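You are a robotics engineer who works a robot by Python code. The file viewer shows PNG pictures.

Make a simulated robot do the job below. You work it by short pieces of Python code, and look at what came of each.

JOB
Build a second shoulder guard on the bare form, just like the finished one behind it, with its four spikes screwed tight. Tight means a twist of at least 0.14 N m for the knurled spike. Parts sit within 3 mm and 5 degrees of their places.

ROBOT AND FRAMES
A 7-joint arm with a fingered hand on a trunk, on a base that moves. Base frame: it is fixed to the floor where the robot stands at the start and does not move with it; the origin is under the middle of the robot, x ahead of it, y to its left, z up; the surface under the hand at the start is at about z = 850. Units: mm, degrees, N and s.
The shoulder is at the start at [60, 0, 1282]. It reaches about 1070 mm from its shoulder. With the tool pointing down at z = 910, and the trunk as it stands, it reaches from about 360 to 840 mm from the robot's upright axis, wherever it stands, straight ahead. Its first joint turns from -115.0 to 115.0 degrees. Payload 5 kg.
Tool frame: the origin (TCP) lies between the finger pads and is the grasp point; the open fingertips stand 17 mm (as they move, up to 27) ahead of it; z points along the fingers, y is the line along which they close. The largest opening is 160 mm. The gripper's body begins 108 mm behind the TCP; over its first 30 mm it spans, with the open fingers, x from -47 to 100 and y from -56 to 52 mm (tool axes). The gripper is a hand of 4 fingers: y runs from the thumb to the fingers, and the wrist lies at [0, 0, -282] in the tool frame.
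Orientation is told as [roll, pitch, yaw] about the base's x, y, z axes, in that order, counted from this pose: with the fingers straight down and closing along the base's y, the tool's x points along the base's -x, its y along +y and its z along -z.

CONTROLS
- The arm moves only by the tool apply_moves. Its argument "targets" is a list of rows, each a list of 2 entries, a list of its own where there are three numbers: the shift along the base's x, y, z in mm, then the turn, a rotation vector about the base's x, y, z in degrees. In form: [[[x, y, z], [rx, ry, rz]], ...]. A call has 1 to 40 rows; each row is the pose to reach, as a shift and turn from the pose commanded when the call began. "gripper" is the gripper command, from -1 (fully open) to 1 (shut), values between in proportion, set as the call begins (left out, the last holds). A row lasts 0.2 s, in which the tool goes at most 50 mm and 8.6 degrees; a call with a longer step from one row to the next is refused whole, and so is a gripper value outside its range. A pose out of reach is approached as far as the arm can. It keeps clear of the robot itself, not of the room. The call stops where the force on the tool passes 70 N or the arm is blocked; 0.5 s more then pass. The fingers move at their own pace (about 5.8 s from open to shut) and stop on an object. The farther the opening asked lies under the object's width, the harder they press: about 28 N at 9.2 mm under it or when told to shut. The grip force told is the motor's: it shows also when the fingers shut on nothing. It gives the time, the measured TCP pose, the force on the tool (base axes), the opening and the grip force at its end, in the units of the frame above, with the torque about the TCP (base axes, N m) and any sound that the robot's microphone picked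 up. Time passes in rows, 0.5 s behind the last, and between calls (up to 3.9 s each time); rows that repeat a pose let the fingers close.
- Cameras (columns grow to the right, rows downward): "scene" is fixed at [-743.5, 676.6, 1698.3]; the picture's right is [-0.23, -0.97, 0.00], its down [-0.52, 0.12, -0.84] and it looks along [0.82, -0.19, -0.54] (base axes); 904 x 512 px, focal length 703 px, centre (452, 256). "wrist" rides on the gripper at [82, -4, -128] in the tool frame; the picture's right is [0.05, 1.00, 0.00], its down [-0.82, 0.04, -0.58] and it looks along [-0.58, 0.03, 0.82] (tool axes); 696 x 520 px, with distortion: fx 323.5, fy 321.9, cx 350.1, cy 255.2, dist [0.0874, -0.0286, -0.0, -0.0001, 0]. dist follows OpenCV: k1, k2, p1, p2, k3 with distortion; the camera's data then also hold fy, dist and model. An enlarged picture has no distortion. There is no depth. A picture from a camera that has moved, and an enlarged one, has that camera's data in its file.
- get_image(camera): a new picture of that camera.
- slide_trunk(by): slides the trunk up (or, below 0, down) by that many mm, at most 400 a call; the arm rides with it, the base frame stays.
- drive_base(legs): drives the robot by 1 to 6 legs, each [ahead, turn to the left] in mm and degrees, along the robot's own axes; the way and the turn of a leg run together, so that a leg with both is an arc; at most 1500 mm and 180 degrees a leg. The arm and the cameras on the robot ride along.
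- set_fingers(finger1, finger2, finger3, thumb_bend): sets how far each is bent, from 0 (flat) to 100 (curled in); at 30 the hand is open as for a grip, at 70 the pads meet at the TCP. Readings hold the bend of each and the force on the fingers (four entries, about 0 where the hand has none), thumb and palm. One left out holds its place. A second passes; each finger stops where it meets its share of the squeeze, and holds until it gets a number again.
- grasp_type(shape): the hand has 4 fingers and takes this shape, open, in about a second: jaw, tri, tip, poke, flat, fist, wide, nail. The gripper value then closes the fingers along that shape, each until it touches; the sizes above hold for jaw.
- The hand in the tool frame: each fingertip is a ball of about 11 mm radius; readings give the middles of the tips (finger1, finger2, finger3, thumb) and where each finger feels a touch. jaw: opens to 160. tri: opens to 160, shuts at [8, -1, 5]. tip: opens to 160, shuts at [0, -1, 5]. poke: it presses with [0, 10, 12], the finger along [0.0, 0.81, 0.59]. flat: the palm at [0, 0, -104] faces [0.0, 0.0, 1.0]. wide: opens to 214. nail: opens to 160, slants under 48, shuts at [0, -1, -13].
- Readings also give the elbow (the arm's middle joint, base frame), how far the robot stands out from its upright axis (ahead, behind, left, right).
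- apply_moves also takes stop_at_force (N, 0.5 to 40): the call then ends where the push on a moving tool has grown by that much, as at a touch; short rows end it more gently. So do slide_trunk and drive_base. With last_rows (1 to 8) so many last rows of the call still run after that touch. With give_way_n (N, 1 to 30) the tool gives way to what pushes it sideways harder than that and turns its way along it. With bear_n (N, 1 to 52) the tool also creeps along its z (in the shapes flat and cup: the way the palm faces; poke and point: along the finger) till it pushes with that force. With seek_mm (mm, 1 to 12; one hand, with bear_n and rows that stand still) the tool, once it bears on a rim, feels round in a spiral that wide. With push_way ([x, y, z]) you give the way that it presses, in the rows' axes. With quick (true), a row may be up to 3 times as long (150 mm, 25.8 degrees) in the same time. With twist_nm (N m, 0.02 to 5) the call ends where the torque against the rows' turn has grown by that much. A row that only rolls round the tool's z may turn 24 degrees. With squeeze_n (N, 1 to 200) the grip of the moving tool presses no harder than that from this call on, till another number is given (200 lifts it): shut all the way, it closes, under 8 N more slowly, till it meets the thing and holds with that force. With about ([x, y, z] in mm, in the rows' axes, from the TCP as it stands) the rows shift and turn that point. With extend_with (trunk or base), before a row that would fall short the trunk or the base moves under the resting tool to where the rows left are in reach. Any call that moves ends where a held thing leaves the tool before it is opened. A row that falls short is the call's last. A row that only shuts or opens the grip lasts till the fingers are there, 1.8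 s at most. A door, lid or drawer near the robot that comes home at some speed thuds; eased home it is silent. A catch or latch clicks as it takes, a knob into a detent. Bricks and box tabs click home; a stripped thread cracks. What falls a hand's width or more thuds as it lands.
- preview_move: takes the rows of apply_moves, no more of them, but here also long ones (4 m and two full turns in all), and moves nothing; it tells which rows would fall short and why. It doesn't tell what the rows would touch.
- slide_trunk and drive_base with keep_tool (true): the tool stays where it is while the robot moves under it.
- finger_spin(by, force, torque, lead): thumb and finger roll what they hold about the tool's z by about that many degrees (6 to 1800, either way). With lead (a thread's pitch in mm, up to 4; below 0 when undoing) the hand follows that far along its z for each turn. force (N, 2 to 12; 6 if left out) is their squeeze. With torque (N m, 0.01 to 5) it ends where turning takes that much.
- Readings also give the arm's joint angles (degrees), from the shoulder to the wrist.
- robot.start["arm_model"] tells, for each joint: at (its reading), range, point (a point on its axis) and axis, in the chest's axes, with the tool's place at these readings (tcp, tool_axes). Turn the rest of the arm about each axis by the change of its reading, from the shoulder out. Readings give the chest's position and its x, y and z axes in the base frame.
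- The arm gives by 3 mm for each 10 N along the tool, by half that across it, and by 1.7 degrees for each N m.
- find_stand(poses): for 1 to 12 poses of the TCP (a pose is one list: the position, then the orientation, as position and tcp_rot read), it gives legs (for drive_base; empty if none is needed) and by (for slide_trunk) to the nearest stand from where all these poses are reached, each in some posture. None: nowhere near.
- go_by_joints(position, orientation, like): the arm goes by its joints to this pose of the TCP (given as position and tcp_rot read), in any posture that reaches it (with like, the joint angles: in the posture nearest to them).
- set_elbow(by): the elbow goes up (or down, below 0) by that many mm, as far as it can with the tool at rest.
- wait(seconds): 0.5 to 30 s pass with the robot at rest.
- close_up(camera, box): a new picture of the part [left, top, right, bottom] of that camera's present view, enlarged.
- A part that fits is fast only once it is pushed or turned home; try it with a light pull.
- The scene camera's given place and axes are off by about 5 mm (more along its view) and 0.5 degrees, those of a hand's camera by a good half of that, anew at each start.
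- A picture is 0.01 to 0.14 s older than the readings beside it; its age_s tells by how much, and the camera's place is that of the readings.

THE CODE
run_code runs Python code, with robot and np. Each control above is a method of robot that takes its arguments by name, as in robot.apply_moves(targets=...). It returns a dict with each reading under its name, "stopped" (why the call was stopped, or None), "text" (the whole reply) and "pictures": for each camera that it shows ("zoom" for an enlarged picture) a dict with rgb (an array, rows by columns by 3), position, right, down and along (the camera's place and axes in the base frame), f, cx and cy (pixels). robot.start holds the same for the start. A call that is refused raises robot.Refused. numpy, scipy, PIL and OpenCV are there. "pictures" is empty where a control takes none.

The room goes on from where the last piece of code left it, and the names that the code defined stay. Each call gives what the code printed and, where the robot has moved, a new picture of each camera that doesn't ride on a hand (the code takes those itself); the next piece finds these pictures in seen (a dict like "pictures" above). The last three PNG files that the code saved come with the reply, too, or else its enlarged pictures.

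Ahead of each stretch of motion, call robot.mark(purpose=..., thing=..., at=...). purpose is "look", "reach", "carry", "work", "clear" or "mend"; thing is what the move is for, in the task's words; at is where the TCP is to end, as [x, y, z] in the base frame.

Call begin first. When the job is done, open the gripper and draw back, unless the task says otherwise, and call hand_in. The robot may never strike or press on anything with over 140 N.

Request:
begin()

```text
The code runs in /workdir/runs/start0.
time: 0.0
position: [529.1, 31.0, 1130.7]
tcp_rot: [-0.1, 0.0, 0.0]
force: [-0.7, 0.0, 0.1]
moment: [0.0, -0.01, 0.01]
finger_gap: 160.1
finger_force: 0.1
shape: jaw
bend: [30.0, 30.0, 30.0, 30.0]
finger forces: [0.0, 0.0, 0.0, 0.0, 0.1, 0.0]
fingertips: [[29.6, 89.7, 6.6], [0.7, 89.7, 7.4], [-30.3, 90.2, 7.8], [0.3, -92.0, 3.9]]
joint angles: [-16.3, 17.6, -14.4, 114.6, -9.3, 56.6, -106.3]
elbow: [210.5, 33.6, 1638.9]
trunk travel left (down, up): [-891.0, 99.0]
robot x, y, heading: [2.2, -0.9, -0.1]
stands out: [587.0, 302.0, 345.0, 345.0]
chest position: [0.3, -0.2, 1286.7]
chest axes: [[1.0, 0.0, 0.0], [0.0, 1.0, -0.0001], [0.0, 0.0001, 1.0]]
at 0 s; pictures: scene
```

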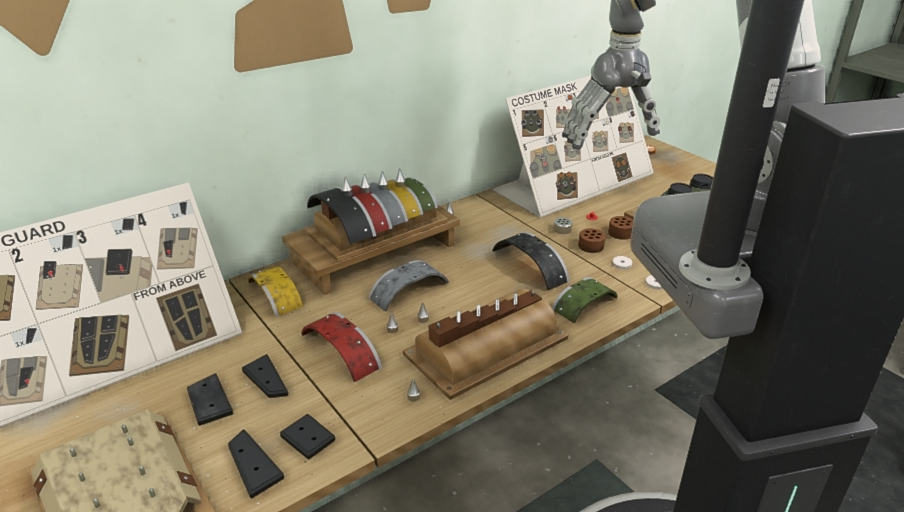

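```python
from PIL import Image
import json
print({k:(v if k not in('pictures','text') else '') for k,v in robot.start.items()})
def save(p,name):
    Image.fromarray(p['rgb']).save(name)
r=robot.close_up(camera='scene',box=[270,150,480,300]); 
print(r.keys()); print({k:v for k,v in r['pictures']['zoom'].items() if k!='rgb'}, r['pictures']['zoom']['rgb'].shape)
z1=r['pictures']['zoom']; save(z1,'z1.png')
r=robot.close_up(camera='scene',box=[390,270,590,410]); z2=r['pictures']['zoom']; save(z2,'z2.png')
r=robot.get_image(camera='wrist'); w0=r['pictures']['wrist']; save(w0,'w0.png'); print({k:v for k,v in w0.items() if k!='rgb'})
```

```text
{'stopped': None, 'text': '', 'time': 0.0, 'position': [529.1, 31.0, 1130.7], 'tcp_rot': [-0.1, 0.0, 0.0], 'force': [-0.7, 0.0, 0.1], 'moment': [0.0, -0.01, 0.01], 'finger_gap': 160.1, 'finger_force': 0.1, 'shape': 'jaw', 'bend': [30.0, 30.0, 30.0, 30.0], 'finger forces': [0.0, 0.0, 0.0, 0.0, 0.1, 0.0], 'fingertips': [[29.6, 89.7, 6.6], [0.7, 89.7, 7.4], [-30.3, 90.2, 7.8], [0.3, -92.0, 3.9]], 'joint angles': [-16.3, 17.6, -14.4, 114.6, -9.3, 56.6, -106.3], 'elbow': [210.5, 33.6, 1638.9], 'trunk travel left (down, up)': [-891.0, 99.0], 'robot x, y, heading': [2.2, -0.9, -0.1], 'stands out': [587.0, 302.0, 345.0, 345.0], 'chest position': [0.3, -0.2, 1286.7], 'chest axes': [[1.0, 0.0, 0.0], [0.0, 1.0, -0.0001], [0.0, 0.0001, 1.0]], 'pictures': '', 'arm_model': {'at': [-16.28, 17.59, -14.35, 114.56, -9.34, 56.64, -106.32], 'range': [[-112.0, 112.0], [-18.0, 155.0], [-147.0, 147.0], [2.0, 147.0], [-164.0, 164.0], [-164.0, 164.0], [-172.0, 172.0]], 'point': [[59.9, -0.1, -104.9], [59.9, -0.1, -4.9], [93.6, 9.7, 105.7], [210.0, 33.4, 352.3], [330.3, 34.8, 298.4], [530.5, 30.5, 121.3], [530.5, 30.5, 51.3]], 'axis': [[0.0, 0.0001, -1.0], [-0.2803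, 0.9599, 0.0001], [0.2901, 0.0846, 0.9533], [-0.0447, 0.9962, -0.0748], [0.7489, -0.0162, -0.6625], [0.2434, 0.8311, -0.5001], [0.0, 0.0001, -1.0]], 'slides': [False, False, False, False, False, False, False], 'tcp': [530.5, 30.5, -160.4], 'tool_axes': [[-1.0, 0.0001, 0.0], [0.0001, 1.0, 0.0001], [0.0, 0.0001, -1.0]]}}
dict_keys(['stopped', 'text', '3.41 times; it has an f, cx and cy of its own', 'pictures'])
{'position': array([-743.5,  676.6, 1698.3]), 'right': array([-0.2277, -0.9737,  0.    ]), 'down': array([-0.5227,  0.1222, -0.8437]), 'along': array([ 0.8215, -0.1921, -0.5368]), 'f': 2400.8, 'cx': 714.8, 'cy': 361.8, 'age_s': 0.099} (512, 904, 3)
{'position': array([ 449.2,   26.6, 1258. ]), 'right': array([-5.230e-02,  9.987e-01, -1.000e-04]), 'down': array([0.8161, 0.0427, 0.5765]), 'along': array([ 0.5756,  0.0301, -0.8171]), 'f': 323.5, 'cx': 350.1, 'cy': 255.2, 'fy': 321.9, 'dist': array([ 0.0874, -0.0286, -0.    , -0.0001,  0.    ]), 'model': 'radial', 'age_s': 0.08}
at 0 s; pictures: z1.png, z2.png, w0.png
```

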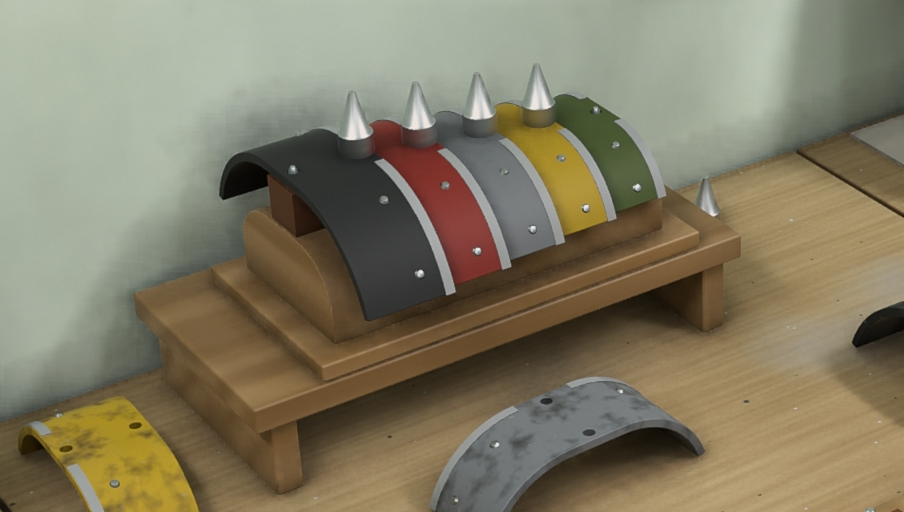

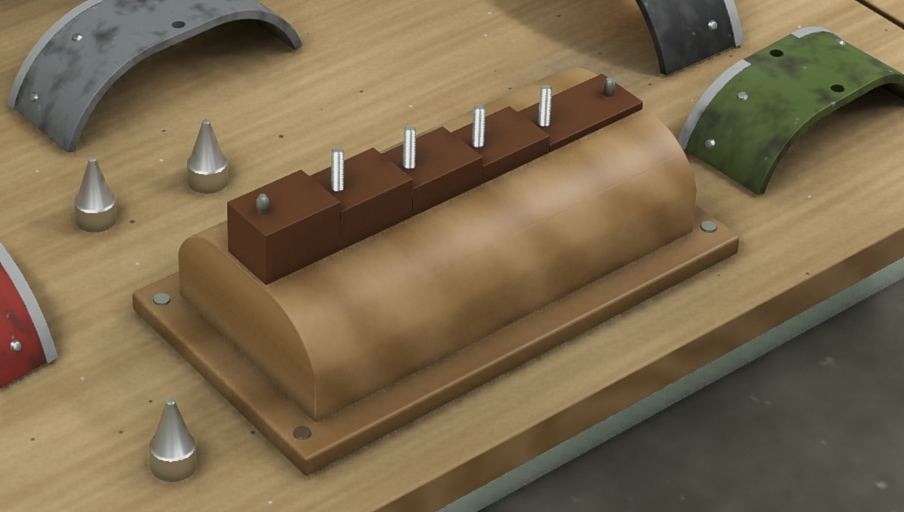

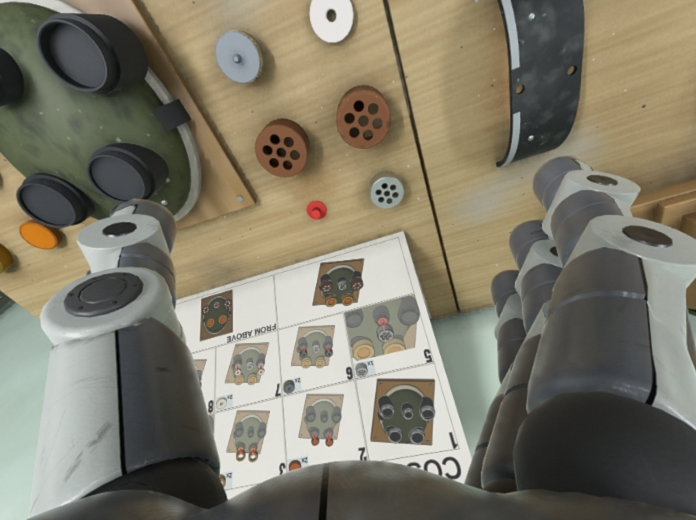

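```python
def ray(p,u,v):
    if 'dist' in p and p.get('dist') is not None:
        import cv2
        K=np.array([[p['f'],0,p['cx']],[0,p['fy'],p['cy']],[0,0,1]])
        x,y=cv2.undistortPoints(np.array([[[u,v]]],float),K,np.array(p['dist']))[0,0]
    else:
        x=(u-p['cx'])/p['f']; y=(v-p['cy'])/p.get('fy',p['f'])
    d=np.array(p['along'])+x*np.array(p['right'])+y*np.array(p['down'])
    return np.array(p['position'],float),d/np.linalg.norm(d)
def onz(p,u,v,z):
    o,d=ray(p,u,v); return o+d*(z-o[2])/d[2]
def proj(p,P):
    P=np.atleast_2d(P)-np.array(p['position'])
    x=P@np.array(p['right'])/(P@np.array(p['along'])); y=P@np.array(p['down'])/(P@np.array(p['along']))
    if 'dist' in p and p.get('dist') is not None:
        k1,k2,p1,p2,k3=p['dist']; r2=x*x+y*y; s=1+k1*r2+k2*r2**2+k3*r2**3
        x,y=x*s+2*p1*x*y+p2*(r2+2*x*x), y*s+p1*(r2+2*y*y)+2*p2*x*y
    return np.c_[p['cx']+p['f']*x,p['cy']+p.get('fy',p['f'])*y]
def zoom(cam,box,name=None):
    p=robot.close_up(camera=cam,box=[int(b) for b in box])['pictures']['zoom']
    if name: save(p,name)
    return p
Z={}
Z['yr']=zoom('scene',[235,255,405,390],'a.png')
Z['gy']=zoom('scene',[345,245,495,340],'b.png')
Z['kg']=zoom('scene',[475,222,645,330],'c.png')
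```

```text
at 0 s; pictures: a.png, b.png, c.png
```

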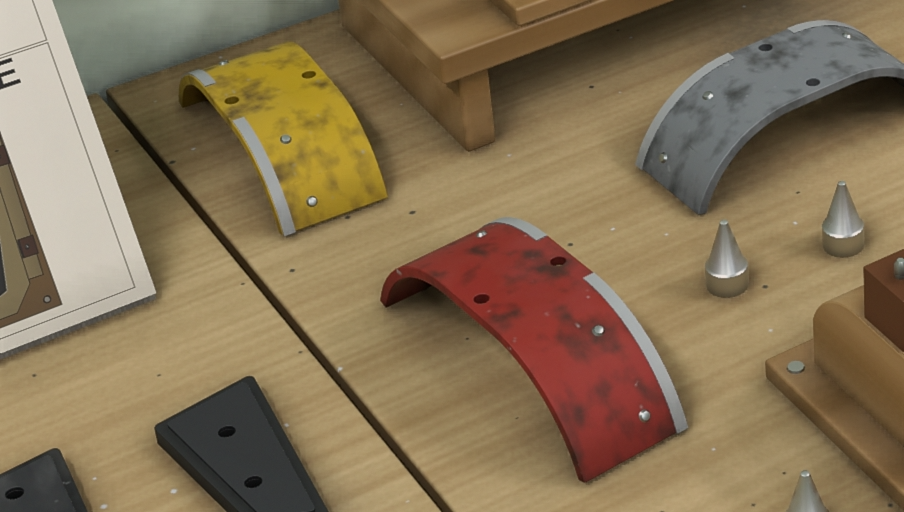

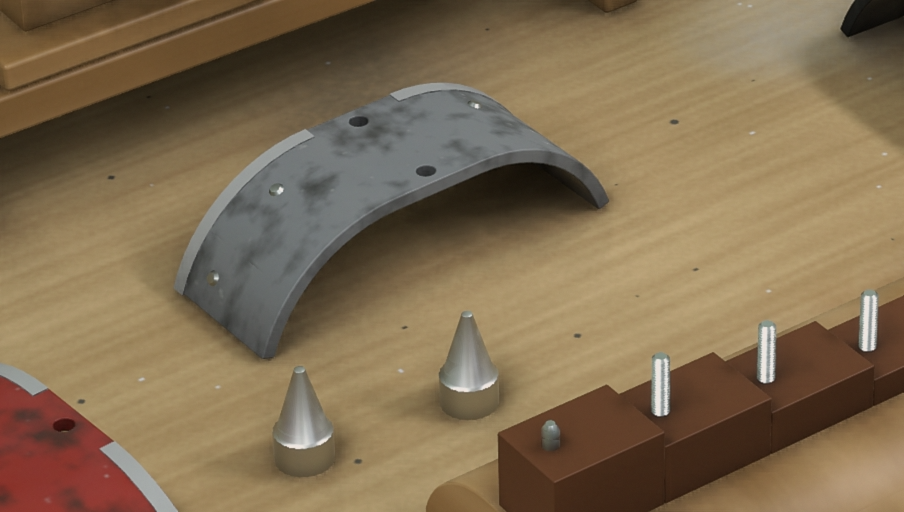

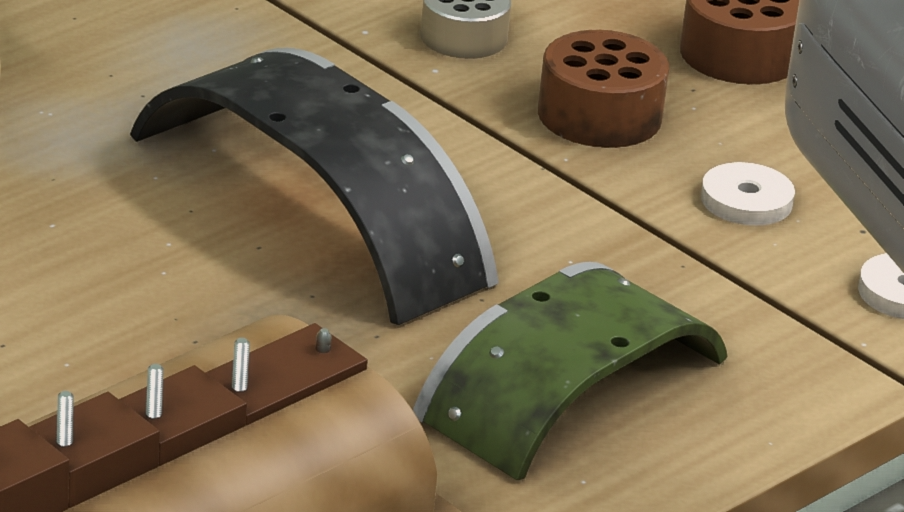

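```python
Z['m1']=zoom('scene',[300,160,400,260],'a.png')
Z['m2']=zoom('scene',[370,160,470,230],'b.png')
Z['f']=zoom('scene',[415,275,565,360],'c.png')
for k in Z: print(k,Z[k]['f'],Z[k]['cx'],Z[k]['cy'],Z[k]['rgb'].shape)
S=robot.start['pictures']['scene']
for n,(u,v) in dict(edge1=(377,465),edge2=(660,313),back1=(230,280),back2=(480,194)).items(): print(n,onz(S,u,v,850).round(0))
for n,(k,u,v) in dict(y1=('yr',285,237),y2=('yr',388,197),r1=('yr',583,482),r2=('yr',688,430),r3=('yr',385,307),gy1=('gy',177,292),gy2=('gy',266,359),gy3=('gy',603,208),k1=('kg',135,141),k2=('kg',396,324),k3=('kg',496,286),g1=('kg',520,479),g2=('kg',724,364),g3=('kg',415,420)).items():
    print(n,onz(Z[k],u,v,850).round(1))
for u,v in [(309,474),(738,252),(134,311)]: print(onz(z2,u,v,850).round(1))
```

```text
yr 2667.5 952.6 3.8 (512, 904, 3)
gy 3790.7 624.5 59.3 (512, 904, 3)
kg 3334.4 -60.0 161.2 (512, 904, 3)
m1 3601.2 974.2 491.5 (512, 904, 3)
m2 5144.5 686.1 702.2 (512, 904, 3)
f 4236.7 223.1 -114.4 (512, 904, 3)
edge1 [  0. 621. 850.]
edge2 [254.  18. 850.]
back1 [570. 856. 850.]
back2 [831. 233. 850.]
y1 [413.6 763.1 850. ]
y2 [436.7 709.  850. ]
r1 [192.7 633.1 850. ]
r2 [217.2 580.6 850. ]
r3 [343.2 715.5 850. ]
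gy1 [433.  576.2 850. ]
gy2 [383.4 549.6 850. ]
gy3 [450.7 406.  850. ]
k1 [551.  278.1 850. ]
k2 [379. 208. 850.]
k3 [396.7 154.4 850. ]
g1 [262.7 195.8 850. ]
g2 [318.4  80.  850. ]
g3 [310.7 224.  850. ]
[112.1 478.4 850. ]
[219.5 225.2 850. ]
[244.7 538.  850. ]
at 0 s; pictures: a.png, b.png, c.png
```

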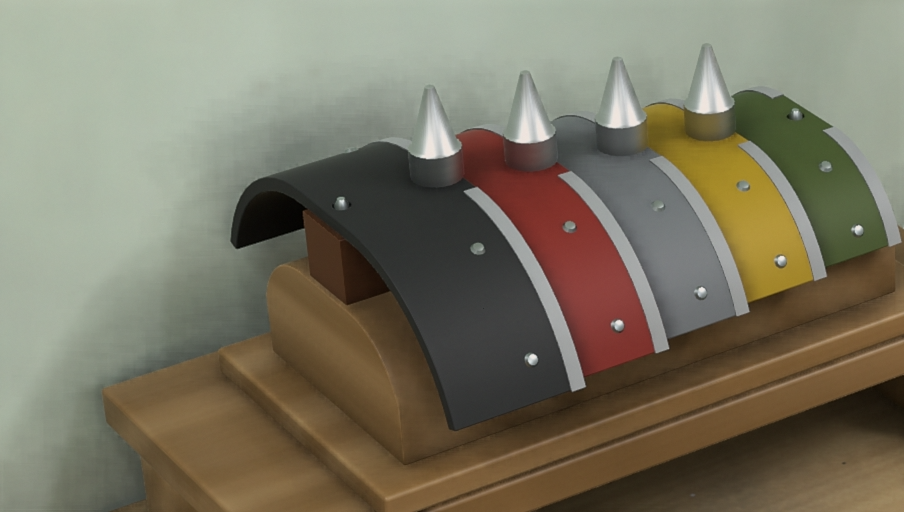

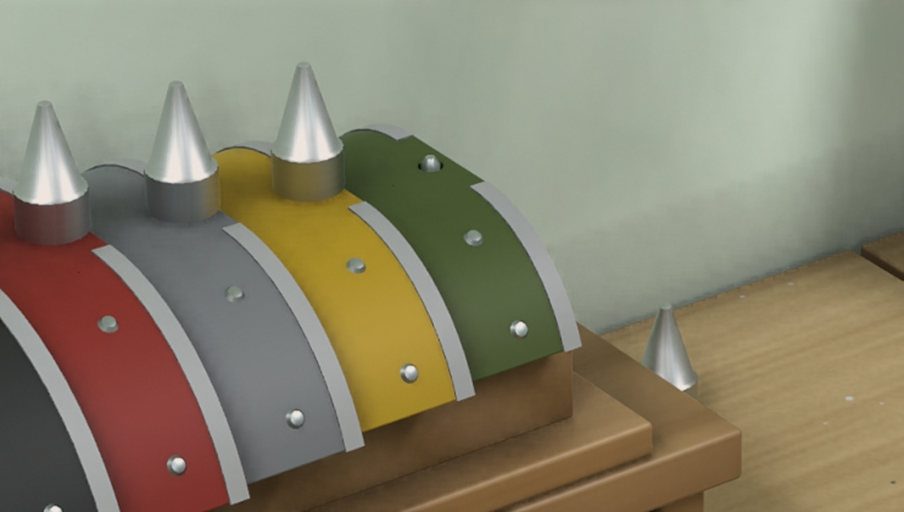

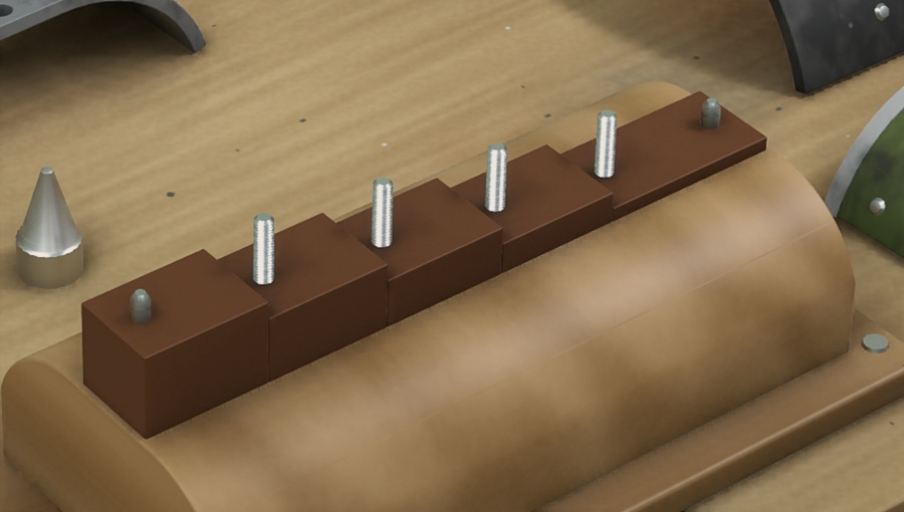

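```python
Z['hand']=zoom('scene',[540,20,700,160],'a.png')
Z['body']=zoom('scene',[500,150,904,512],'b.png')
W={}
W['k0']=zoom('wrist',[440,0,660,180],'c.png')
print({k:v for k,v in W['k0'].items() if k!='rgb'})
```

```text
{'position': array([ 449.2,   26.6, 1258. ]), 'right': array([-5.230e-02,  9.987e-01, -1.000e-04]), 'down': array([0.8161, 0.0427, 0.5765]), 'along': array([ 0.5756,  0.0301, -0.8171]), 'f': 962.7, 'cx': -217.6, 'cy': 730.5, 'age_s': 0.08}
at 0 s; pictures: a.png, b.png, c.png
```

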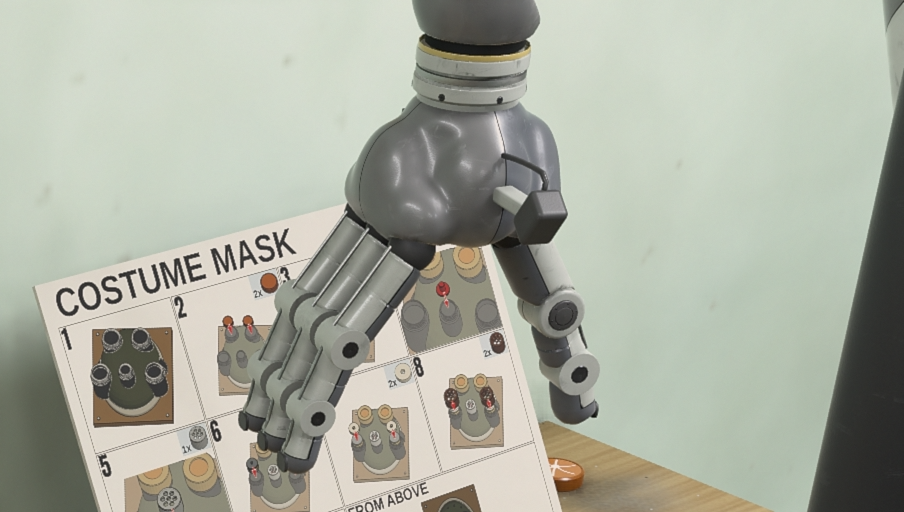

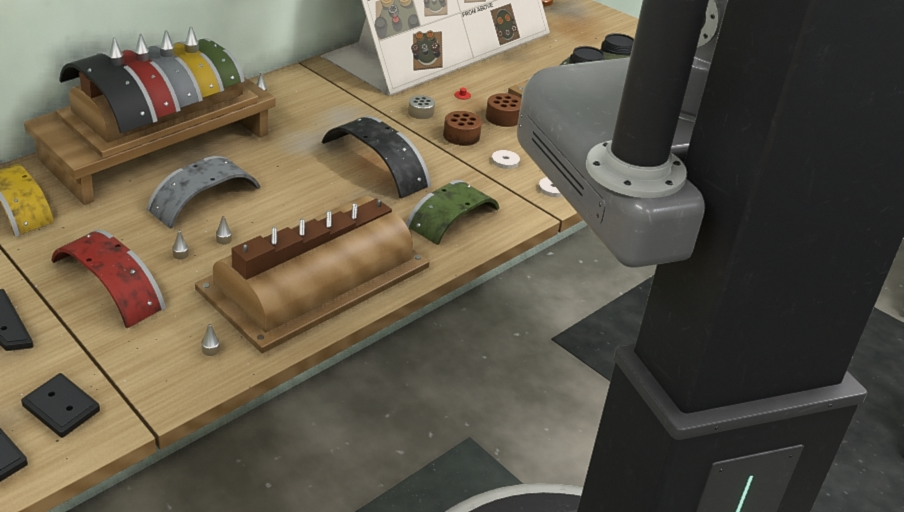

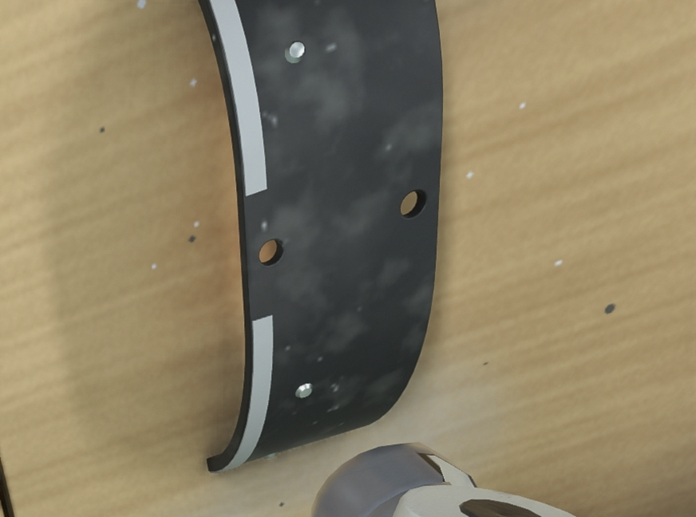

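```python
np.set_printoptions(suppress=True,precision=2,linewidth=160)
def tri(obs):
    A=np.zeros((3,3));b=np.zeros(3);rs=[]
    for p,u,v in obs:
        o,d=ray(p,u,v);M=np.eye(3)-np.outer(d,d);A+=M;b+=M@o;rs.append((o,M))
    X=np.linalg.solve(A,b)
    return X,[round(float(np.linalg.norm(M@(X-o))),2) for o,M in rs]
for n,a,b in [('holeT',(351,88.5),(270.5,251.5)),('holeN',(277.5,117),(413,203)),('rivet',(408,159),(295,51)),('rivet2',(257,60),(304,390)),('trim',(383,105),(266,190)),('trim2',(325,68),(273,316))]:
    print(n,*tri([(Z['kg'],*a),(W['k0'],*b)]))
print('washer',*tri([(Z['kg'],749,187),(w0,331,15)]))
print('brown',*tri([(Z['kg'],605,59),(w0,363.5,119)]))
print('speck',*tri([(Z['gy'],674,122),(W['k0'],610,309)]))
print('speck',*tri([(Z['gy'],752,133),(W['k0'],558,263)]))
# form
for n,(u,v),z in [('pinH',(141,320),926),('s4',(264,281),922),('s3',(382,243),918),('s2',(495.5,208),914),('s1',(604,174),910),('pinL',(710,124),910)]:
    print(n,onz(Z['f'],u,v,z), onz(Z['f'],u,v,z+10))
for n,(k,u,v) in dict(a=('gy',304,456),b=('gy',469,400),d=('m2',671,400)).items(): print(n,onz(Z[k],u,v,850))
print(onz(z2,174,464,850))
```

```text
holeT [495.11 192.7  900.93] [0.58, 0.58]
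holeN [478.39 233.84 901.46] [0.75, 0.75]
rivet [440.59 184.04 894.71] [0.4, 0.4]
rivet2 [540.54 223.57 894.51] [1.06, 1.06]
trim [477.02 184.11 901.89] [1.09, 1.09]
trim2 [514.42 199.4  902.09] [1.24, 1.24]
washer [446.82   8.26 849.58] [0.77, 0.77]
brown [534.33  46.55 873.68] [0.77, 0.77]
speck [515.52 362.35 843.4 ] [1.36, 1.36]
speck [500.35 333.18 843.16] [1.15, 1.15]
pinH [213.43 477.48 926.  ] [201.04 480.06 936.  ]
s4 [228.26 436.86 922.  ] [215.74 439.95 932.  ]
s3 [243.3  396.41 918.  ] [230.65 400.   928.  ]
s2 [257.53 356.35 914.  ] [244.77 360.43 924.  ]
s1 [271.93 316.67 910.  ] [259.05 321.23 920.  ]
pinL [289.87 275.72 910.  ] [276.76 280.81 920.  ]
a [323.23 544.98 850.  ]
b [341.9  481.12 850.  ]
d [741.38 334.63 850.  ]
[132.84 538.37 850.  ]
at 0 s; pictures: none, as the robot has not moved
```

```python
zt=844
pl={'green':('kg',(541,296.5),(620,342),40),'yellow':('yr',(231.5,100),(309,74.5),44),'gray':('gy',(358.5,121),(426,171),48),'red':('yr',(558,261),(482,299),53),'black':('kg',(351,88.5),(277.5,117),57)}
P0={}
for n,(k,a,b,h) in pl.items():
    A=onz(Z[k],*a,zt+h);B=onz(Z[k],*b,zt+h);d=B-A
    P0[n]=((A+B)/2,np.degrees(np.arctan2(-d[0],d[1])))
    print(n,P0[n],np.linalg.norm(d))
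sp={n:onz(p,u,v,zt+41) for n,(p,u,v) in dict(a=(Z['gy'],299.5,369),b=(Z['gy'],467,314),c=(z2,170.5,403),d=(Z['m2'],667,308)).items()}
print(sp)
nn=np.array([0.921,0.389,0]);ss=np.array([-0.389,0.921,0])
print('back edge',[onz(Z['m2'],u,v,zt)@nn for u,v in [(590,331),(860,253)]],'spike d',sp['d']@nn,sp['d']@ss)
print('stand feet',[(onz(z1,u,v,zt)@ss,onz(z1,u,v,zt)@nn) for u,v in [(704,332),(723,325),(280,494),(302,486),(165,381)]])
poses=[[*P0['green'][0],0,0,118],[*P0['yellow'][0],0,0,-157],[*P0['gray'][0],0,0,115],[*P0['red'][0],0,0,25],[*P0['black'][0],0,0,22],
 [283,296,915,0,0,23],[220,457,935,0,0,23],[*sp['c'][:2],857,0,0,23],[*sp['d'][:2],857,0,0,23],[272,316,930,0,0,-67]]
poses=[[float(x) for x in p] for p in poses]
print(robot.find_stand(poses=poses))
print(robot.find_stand(poses=poses[:8]+poses[9:]))
for p in poses: print(np.round(p),robot.find_stand(poses=[p])['text'])
```

```text
green (array([319.74, 149.62, 884.  ]), np.float64(116.84928229476054)) 43.609403512465896
yellow (array([498.77, 763.92, 888.  ]), np.float64(-159.39885898823346)) 43.94158535400754
gray (array([450.71, 488.72, 892.  ]), np.float64(115.58368050111429)) 44.0972434960248
red (array([289.18, 648.76, 897.  ]), np.float64(28.815371803781954)) 43.81073457241323
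black (array([486.25, 212.86, 901.  ]), np.float64(21.598209456433572)) 43.86354465242333
{'a': array([328.38, 544.17, 885.  ]), 'b': array([347.1 , 480.04, 885.  ]), 'c': array([136.27, 538.34, 885.  ]), 'd': array([742.02, 335.8 , 885.  ])}
back edge [np.float64(878.3526214242722), np.float64(869.4200166026192)] spike d 814.0219445931572 20.62529749702042
stand feet [(np.float64(106.04152823167726), np.float64(698.2457397842516)), (np.float64(90.32271790675144), np.float64(697.9722575675297)), (np.float64(425.0293732681778), np.float64(698.2885904310473)), (np.float64(410.2195602212437), np.float64(697.9036372415692)), (np.float64(426.903684452646), np.float64(856.5047660471099))]
{'stopped': None, 'text': 'legs: [[0.0, -90.0], [-300.0, 0.0], [0.0, 105.0]]\nby: -400.0', 'legs': [[0.0, -90.0], [-300.0, 0.0], [0.0, 105.0]], 'by': -400.0, 'pictures': {}}
{'stopped': None, 'text': 'legs: [[0.0, -71.6], [-237.2, 0.0], [0.0, 71.6]]\nby: -100.0', 'legs': [[0.0, -71.6], [-237.2, 0.0], [0.0, 71.6]], 'by': -100.0, 'pictures': {}}
[320. 150. 884.   0.   0. 118.] legs: []
by: 0.0
[ 499.  764.  888.    0.    0. -157.] legs: [[0.0, 56.3], [270.4, 0.0], [0.0, -56.3]]
by: 0.0
[451. 489. 892.   0.   0. 115.] legs: []
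by: -100.0
[289. 649. 897.   0.   0.  25.] legs: [[0.0, -90.0], [-75.0, 0.0], [0.0, 90.0]]
by: 0.0
[486. 213. 901.   0.   0.  22.] legs: []
by: 0.0
[283. 296. 915.   0.   0.  23.] legs: []
by: 0.0
[220. 457. 935.   0.   0.  23.] legs: []
by: 0.0
[136. 538. 857.   0.   0.  23.] legs: []
by: 0.0
[742. 336. 857.   0.   0.  23.] legs: [[0.0, 26.6], [167.7, 0.0], [0.0, -26.6]]
by: 0.0
[272. 316. 930.   0.   0. -67.] legs: []
by: 0.0
at 0 s; pictures: scene
```

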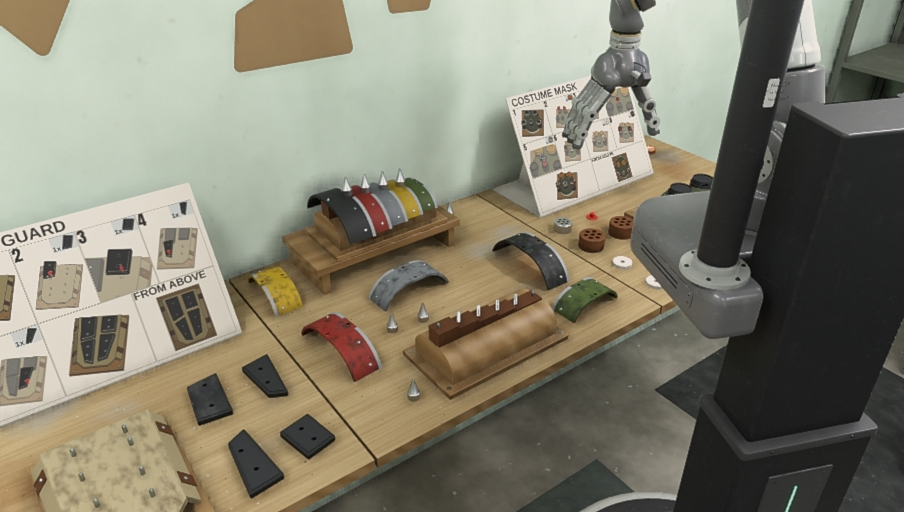

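```python
from scipy.spatial.transform import Rotation as Rot
from scipy.optimize import least_squares
AM=robot.start['arm_model']
R0=np.diag([-1.,1,-1])
def Rtool(rpy): return Rot.from_euler('xyz',rpy,degrees=True).as_matrix()@R0
def fk(q,allp=False):
    R=np.eye(3);t=np.zeros(3);pts=[]
    for i in range(7):
        a=np.array(AM['axis'][i]);a/=np.linalg.norm(a);p=np.array(AM['point'][i])
        pts.append(R@p+t)
        Ri=Rot.from_rotvec(a*np.radians(q[i]-AM['at'][i])).as_matrix()
        t=t+R@(p-Ri@p);R=R@Ri
    o=(R@np.array(AM['tcp'])+t,R@np.array(AM['tool_axes']).T)
    return o+(pts,) if allp else o
pt=np.array(AM['point']); print(np.linalg.norm(pt[3]-pt[1]),np.linalg.norm(pt[5]-pt[3]))
for e in (2,20,40,147):
    q=list(AM['at']);q[3]=e;p=fk(q,True)[2];print(e,np.linalg.norm(p[5]-p[1]))
cur=np.array(robot.start['position'])
def pv(path):
    rows=[[list(map(float,np.array(p[:3])-cur)),[0,0,float(p[3])]] for p in path]
    return robot.preview_move(targets=rows)
print(pv([[400,100,1050,60],[320,150,980,117],[320,150,895,117],[320,150,980,117],[283,296,980,23],[283,296,925,23]]))
print(pv([[400,100,1050,-30],[320,150,980,-63],[320,150,895,-63],[320,150,980,-63],[283,296,980,-157],[283,296,925,-157]])['text'])
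print(pv([[283,296,980,23],[289,649,1000,29],[289,649,905,29]])['text'])
print(pv([[283,296,980,23],[451,489,1000,116],[451,489,905,116]])['text'])
print(pv([[283,296,980,23],[742,336,1000,23],[742,336,865,23]])['text'])
print(pv([[283,296,980,23],[499,764,1000,23],[499,764,900,23]])['text'])
```

```text
388.90114425133794 395.0818396231343
2 781.2433670998647
20 781.8691434836079
40 760.0015167953682
147 297.43413522069915
{'stopped': None, 'text': 'every row is in reach\nfingertips at the last pose, as now bent (base frame): [[222.0, 367.0, 917.0], [249.0, 378.0, 917.0], [277.0, 390.0, 917.0], [320.0, 211.0, 920.0]]', 'every row is in reach': '', 'fingertips at the last pose, as now bent (base frame)': [[222.0, 367.0, 917.0], [249.0, 378.0, 917.0], [277.0, 390.0, 917.0], [320.0, 211.0, 920.0]], 'pictures': {}}
every row is in reach
fingertips at the last pose, as now bent (base frame): [[347.0, 224.0, 917.0], [320.0, 213.0, 917.0], [292.0, 201.0, 917.0], [248.0, 380.0, 920.0]]
every row is in reach
fingertips at the last pose, as now bent (base frame): [[221.0, 713.0, 897.0], [247.0, 727.0, 897.0], [273.0, 742.0, 897.0], [335.0, 568.0, 900.0]]
every row is in reach
fingertips at the last pose, as now bent (base frame): [[385.0, 422.0, 897.0], [372.0, 449.0, 897.0], [358.0, 476.0, 897.0], [535.0, 529.0, 900.0]]
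every row is in reach
fingertips at the last pose, as now bent (base frame): [[681.0, 407.0, 857.0], [708.0, 418.0, 857.0], [736.0, 430.0, 857.0], [779.0, 251.0, 860.0]]
would fall short: row 2, 3 (row 2: the arm is stretched; short by 96.0 mm and 0.0 degrees; no clear posture reaches the last pose from here; with extend_with the robot looks for a place from which the rows are in reach)
fingertips at the last pose, as now bent (base frame): [[438.0, 835.0, 892.0], [465.0, 846.0, 892.0], [493.0, 858.0, 892.0], [536.0, 679.0, 895.0]]
at 0 s; pictures: scene
```

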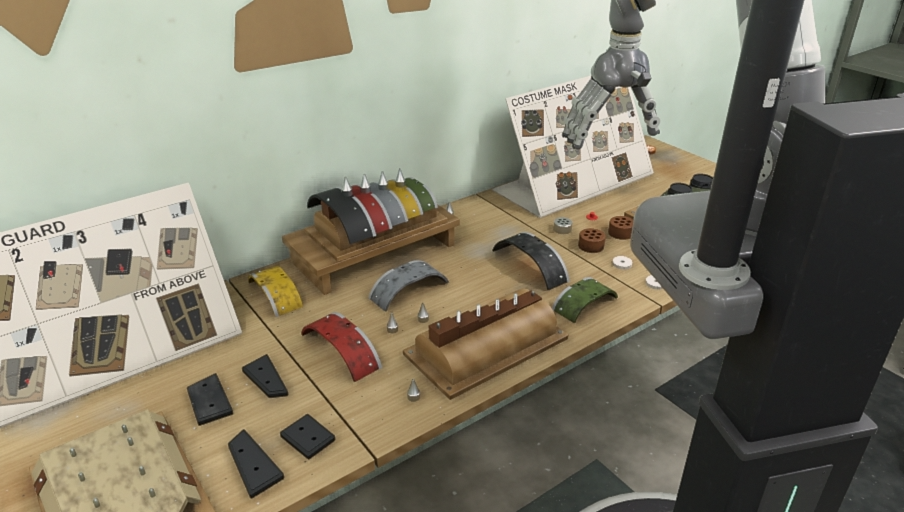

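```python
from scipy.spatial.transform import Slerp
from scipy.interpolate import PchipInterpolator
import cv2
LOG=[]
class St: pass
st=St(); st.p=np.array(robot.start['position'],float); st.rpy=np.array([0.,0,0]); st.last=robot.start
def RM(rpy): return Rot.from_euler('xyz',rpy,degrees=True)
def brief(r,extra=()):
    for k in ('stopped','time','position','tcp_rot','force','moment','finger_gap','finger_force','bend','finger forces','fingertips','joint angles','chest position')+tuple(extra):
        if k in r: print(k,r[k],end='; ')
    known=set(robot.start.keys())
    for k in r:
        if k not in known: print('\n+',k,r[k],end='')
    print()
def plan(wps,v=40,w=8.0,ease=True,blend=0):
    # wps: list of (xyz,rpy); polyline with rounded corners, eased
    P=np.array([np.r_[st.p,st.rpy]]+[np.r_[a,b] for a,b in wps],float)
    cost=lambda d:np.maximum(np.linalg.norm(d[...,:3],axis=-1)/v,np.linalg.norm(d[...,3:],axis=-1)/w)
    pts=[P[0]]
    for i in range(1,len(P)-1):
        a,b,c=P[i-1],P[i],P[i+1]
        fa=min(.5,blend/max(np.linalg.norm((b-a)[:3]),1e-6));fc=min(.5,blend/max(np.linalg.norm((c-b)[:3]),1e-6))
        A=b+(a-b)*fa;C=b+(c-b)*fc
        for t in np.linspace(0,1,12): pts.append((1-t)**2*A+2*t*(1-t)*b+t*t*C)
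    pts.append(P[-1]);pts=np.array(pts)
    s=np.r_[0,np.cumsum(cost(np.diff(pts,axis=0))+1e-9)]
    n=1
    while True:
        wts=np.array([min(1,(i+1)/2.5,(n-i)/2.5) if ease else 1 for i in range(n)])
        if wts.sum()>=s[-1]-1e-6: break
        n+=1
    u=np.cumsum(wts)/wts.sum()*s[-1]
    Q=np.array([np.interp(u,s,pts[:,j]) for j in range(6)]).T
    return Q
def rows_of(Q):
    rows=[];prev=np.zeros(3)
    for q in Q:
        rv=(RM(q[3:])*RM(st.rpy).inv()).as_rotvec(degrees=True)
        a=np.linalg.norm(rv)
        if a>90 and np.dot(rv,prev)<0: rv=rv/a*(a-360)
        prev=rv
        rows.append([[float(x) for x in q[:3]-st.p],[float(x) for x in rv]])
    return rows
def go(wps,v=40,w=8.0,ease=True,blend=0,hold=0,dry=False,**kw):
    Q=plan(wps,v,w,ease,blend)
    if hold: Q=np.r_[Q,[Q[-1]]*hold]
    rows=rows_of(Q)
    if dry:
        print(len(rows),robot.preview_move(targets=rows)['text']);return Q
    r=robot.apply_moves(targets=rows,**kw)
    if r['stopped'] is None and not any(k in kw for k in ('bear_n','give_way_n')):
        st.p=Q[-1,:3].copy();st.rpy=Q[-1,3:].copy()
    else: resync(r,Q[-1,5])
    st.last=r;LOG.append((st.p.copy(),st.rpy.copy(),r));print('cmd',st.p,st.rpy);brief(r);return r
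def resync(r,yaw=None):
    if yaw is None: yaw=st.rpy[2]
    st.p=np.array(r['position'],float);a=np.array(r['tcp_rot'],float);a[2]+=360*round((yaw-a[2])/360);st.rpy=a;st.last=r
V={}
def view(name,boxes={}):
    p=robot.get_image(camera='wrist')['pictures']['wrist']
    V[name]=dict(full=p,cmd=(st.p.copy(),st.rpy.copy()),r=st.last,z={})
    # tiles at high zoom, kept for later measuring
    V[name]['tiles']=[zoom('wrist',[x,y,x+174,y+130]) for y in (0,98,195,293,390) for x in (0,130,261,392,522)]
    save(p,name+'.png');return p
view('v0')
robot.mark(purpose='reach',thing='green plate',at=[320,150,895])
r=go([([395,105,1045],[0,0,70])],gripper=-0.15)
print(r['pictures'].keys())
view('v1')
```

```text
cmd [ 395.  105. 1045.] [ 0.  0. 70.]
stopped None; time 3.3; position [396.3, 102.0, 1042.8]; tcp_rot [0.2, 0.2, 69.8]; force [0.1, 0.1, 0.5]; moment [0.03, 0.0, -0.01]; finger_gap 91.3; finger_force 0.0; bend [47.0, 47.0, 47.0, 47.0]; finger forces [0.1, 0.1, 0.0, 0.1, 0.1, 0.0]; fingertips [[29.7, 55.7, 5.6], [-0.4, 56.0, 6.2], [-29.4, 55.4, 5.8], [-0.1, -58.6, 4.1]]; joint angles [-14.5, 13.9, 2.5, 137.9, -9.7, 33.0, -150.2]; chest position [0.2, -0.1, 1286.7]; 
+ joints allow a turn about the tool's z of [360.0, -60.0]
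dict_keys([])
at 3 s; pictures: scene, v0.png, v1.png
```

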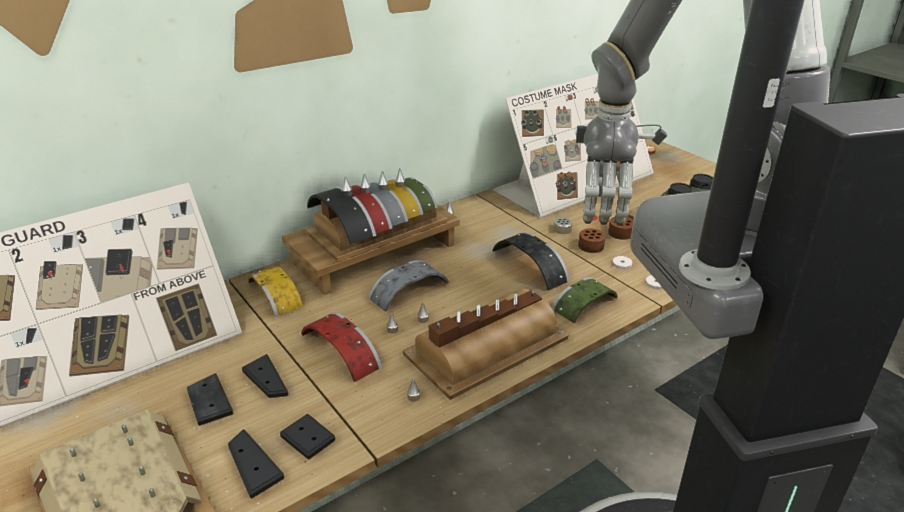

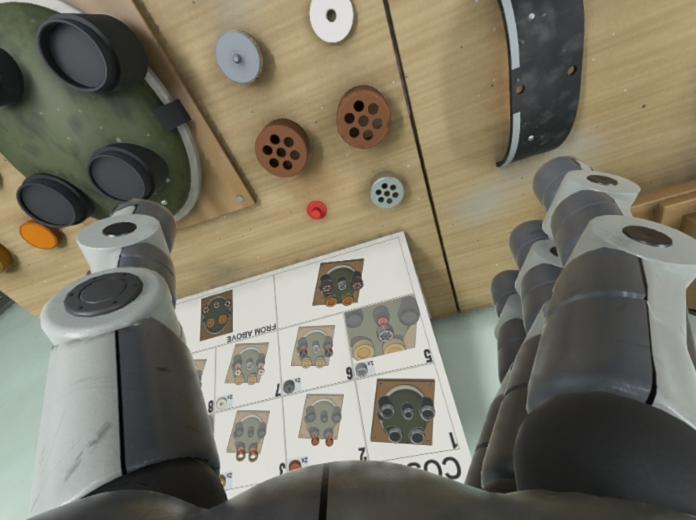

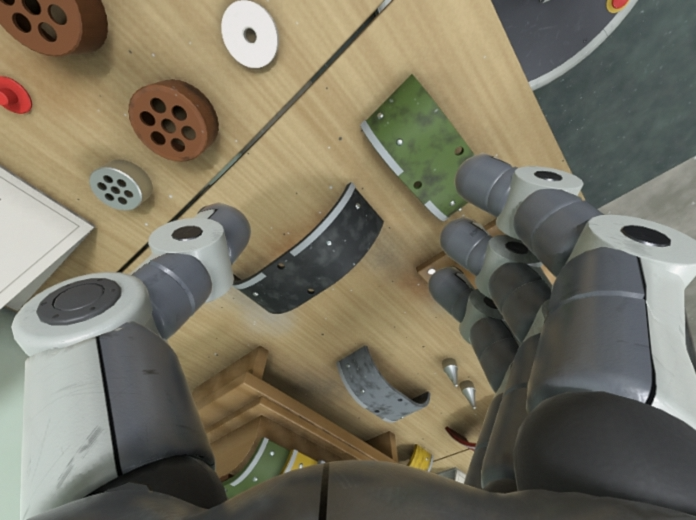

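```python
W['g1']=zoom('wrist',[330,65,530,225],'a.png')
W['k1']=zoom('wrist',[220,175,410,320],'b.png')
go([([320,150,960],[0,0,117]),([320,150,890],[0,0,117])],dry=True);
for r_ in (robot.start,r):
    p,R=fk(r_['joint angles']);print(p+np.array(r_['chest position']),r_['position'],Rot.from_matrix(R@R0).as_euler('xyz',degrees=True))
for k in ('v0','v1'):
    p=V[k]['full'];r_=V[k]['r'];R=Rtool(r_['tcp_rot'])
    print(R.T@(p['position']-np.array(r_['position'])),[np.round(R.T@p[a],4).tolist() for a in ('right','down','along')])
```

```text
10 every row is in reach
fingertips at the last pose, as now bent (base frame): [[285.0, 97.0, 883.0], [272.0, 124.0, 883.0], [258.0, 151.0, 883.0], [373.0, 176.0, 885.0]]
[ 530.61   30.09 1126.02] [529.1, 31.0, 1130.7] [ 0.01  0.01 -0.06]
[ 395.76  101.45 1038.44] [396.3, 102.0, 1042.8] [ 0.2   0.16 69.82]
[  79.9    -4.62 -127.29] [[0.0523, 0.9987, -0.0016], [-0.8161, 0.0417, -0.5766], [-0.5756, 0.0315, 0.817]]
[  82.11   -4.35 -127.93] [[0.0525, 0.9986, -0.0001], [-0.8143, 0.0427, -0.579], [-0.5782, 0.0305, 0.8154]]
at 3 s; pictures: scene, a.png, b.png
```

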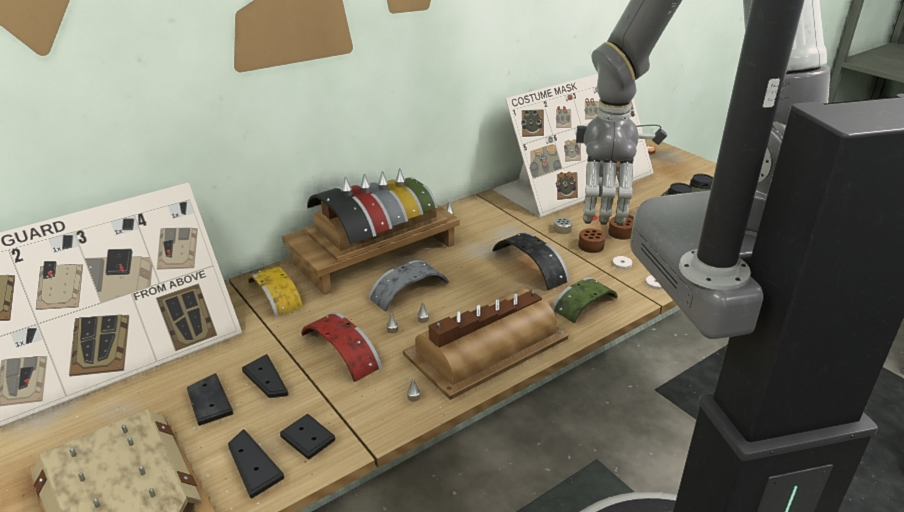

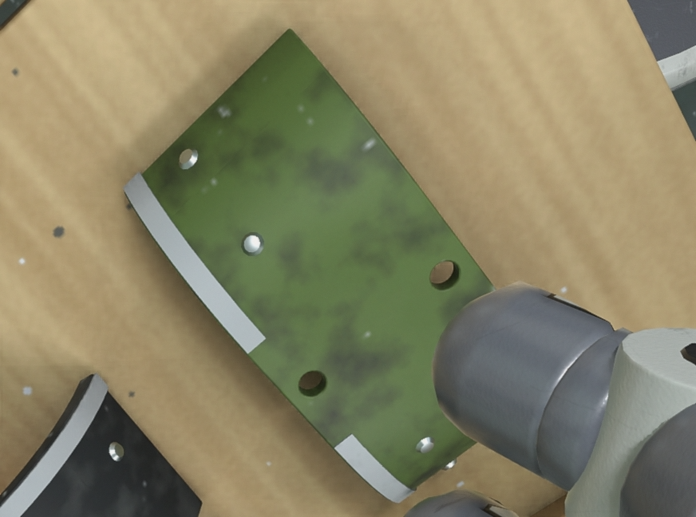

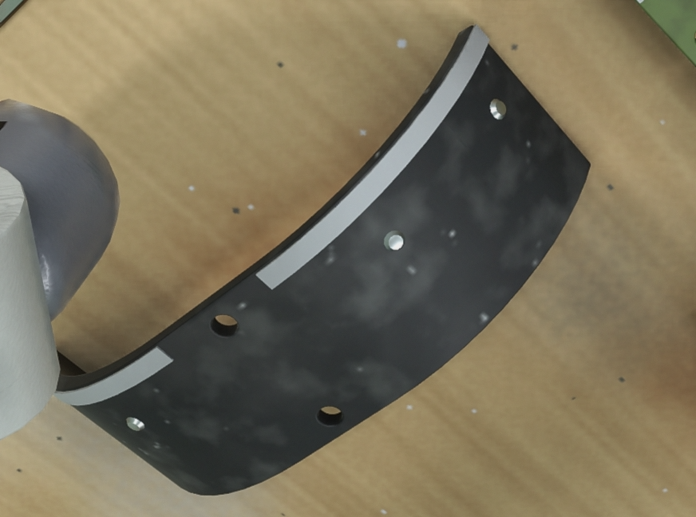

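```python
OBS=[] # (point, viewname, pic, u, v)
def ob(n,vw,p,u,v): OBS.append((n,vw,p,u,v))
for n,a,b,c in [('kT',(351,88.5),(270.5,251.5),(225,325)),('kN',(277.5,117),(413,203),(329.5,415.5)),('kr1',(408,159),(295,51),(393.5,241)),('kr2',(257,60),(304,390),(135,424)),('kt1',(383,105),(266,190),(273,289)),('kt2',(325,68),(273,316),(173,360))]:
    ob(n,'S',Z['kg'],*a);ob(n,'v0',W['k0'],*b);ob(n,'v1',W['k1'],*c)
ob('kr0','S',Z['kg'],458,260);ob('kr0','v1',W['k1'],497.5,109)
for n,a,b in [('gT',(541,296.5),(312.5,383)),('gN',(620,342),(444.5,275)),('gr1',(625,282),(252.5,243.5)),('gr2',(497,352),(425,444))]:
    ob(n,'S',Z['kg'],*a);ob(n,'v1',W['g1'],*b)
ob('washer','S',Z['kg'],749,187);ob('washer','v0',w0,331,15);ob('washer','v1',V['v1']['full'],250,35)
for n,a,b in [('t1',(192,239),(236,210.5)),('t2',(196,224),(251,207)),('t3',(153.5,266.5),(191.5,188)),('t4',(102,129.5),(280,64.5)),('t5',(193,83),(363,132)),('t6',(470,175),(409,407)),('t7',(522,105.5),(474,411))]:
    ob(n,'v0',W['k0'],*a);ob(n,'v1',W['k1'],*b)
ob('t8','S',Z['gy'],674,122);ob('t8','v0',W['k0'],610,309);ob('t9','S',Z['gy'],752,133);ob('t9','v0',W['k0'],558,263)
names=sorted({o[0] for o in OBS})
for n in names:
    o=[x[2:] for x in OBS if x[0]==n];ow=[x[2:] for x in OBS if x[0]==n and x[1]!='S']
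    print(n,*tri(o),tri(ow) if len(ow)>1 else '')
```

```text
gN [305.99 138.7  880.63] [1.7, 1.7] 
gT [345.66 158.52 880.67] [2.07, 2.07] 
gr1 [353.53 116.1  876.11] [2.08, 2.08] 
gr2 [316.37 189.65 877.04] [2.14, 2.14] 
kN [479.63 234.45 903.2 ] [2.88, 1.2, 4.02] (array([477.12, 225.15, 918.64]), [0.61, 0.61])
kT [496.17 193.41 902.73] [2.69, 1.28, 3.9] (array([492.97, 186.28, 917.63]), [0.84, 0.84])
kr0 [407.71 171.57 861.26] [2.61, 2.61] 
kr1 [441.97 184.81 896.05] [2.42, 1.45, 3.78] (array([440.92, 177.17, 912.85]), [0.66, 0.66])
kr2 [541.47 224.21 896.79] [3.41, 1.03, 4.39] (array([536.48, 215.81, 912.2 ]), [0.86, 0.86])
kt1 [477.92 185.   903.67] [3.12, 0.73, 3.81] (array([476.07, 179.43, 916.74]), [0.94, 0.94])
kt2 [515.42 200.01 903.95] [3.28, 0.63, 3.87] (array([512.19, 193.83, 917.09]), [0.62, 0.62])
t1 [497.57 181.87 862.01] [0.93, 0.93] (array([497.57, 181.87, 862.01]), [0.93, 0.93])
t2 [492.54 181.88 862.21] [1.03, 1.03] (array([492.54, 181.88, 862.21]), [1.03, 1.03])
t3 [507.56 170.43 861.56] [1.02, 1.02] (array([507.56, 170.43, 861.56]), [1.02, 1.02])
t4 [465.26 140.09 862.56] [0.97, 0.97] (array([465.26, 140.09, 862.56]), [0.97, 0.97])
t5 [450.27 168.06 861.67] [0.93, 0.93] (array([450.27, 168.06, 861.67]), [0.93, 0.93])
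t6 [471.97 274.1  863.2 ] [0.7, 0.7] (array([471.97, 274.1 , 863.2 ]), [0.7, 0.7])
t7 [450.59 282.01 863.88] [0.83, 0.83] (array([450.59, 282.01, 863.88]), [0.83, 0.83])
t8 [515.52 362.35 843.4 ] [1.36, 1.36] 
t9 [500.35 333.18 843.16] [1.15, 1.15] 
washer [448.3    8.77 849.69] [0.79, 2.19, 2.76] (array([446.56,   9.61, 867.14]), [1.22, 1.22])
at 3 s; pictures: none, as the robot has not moved
```

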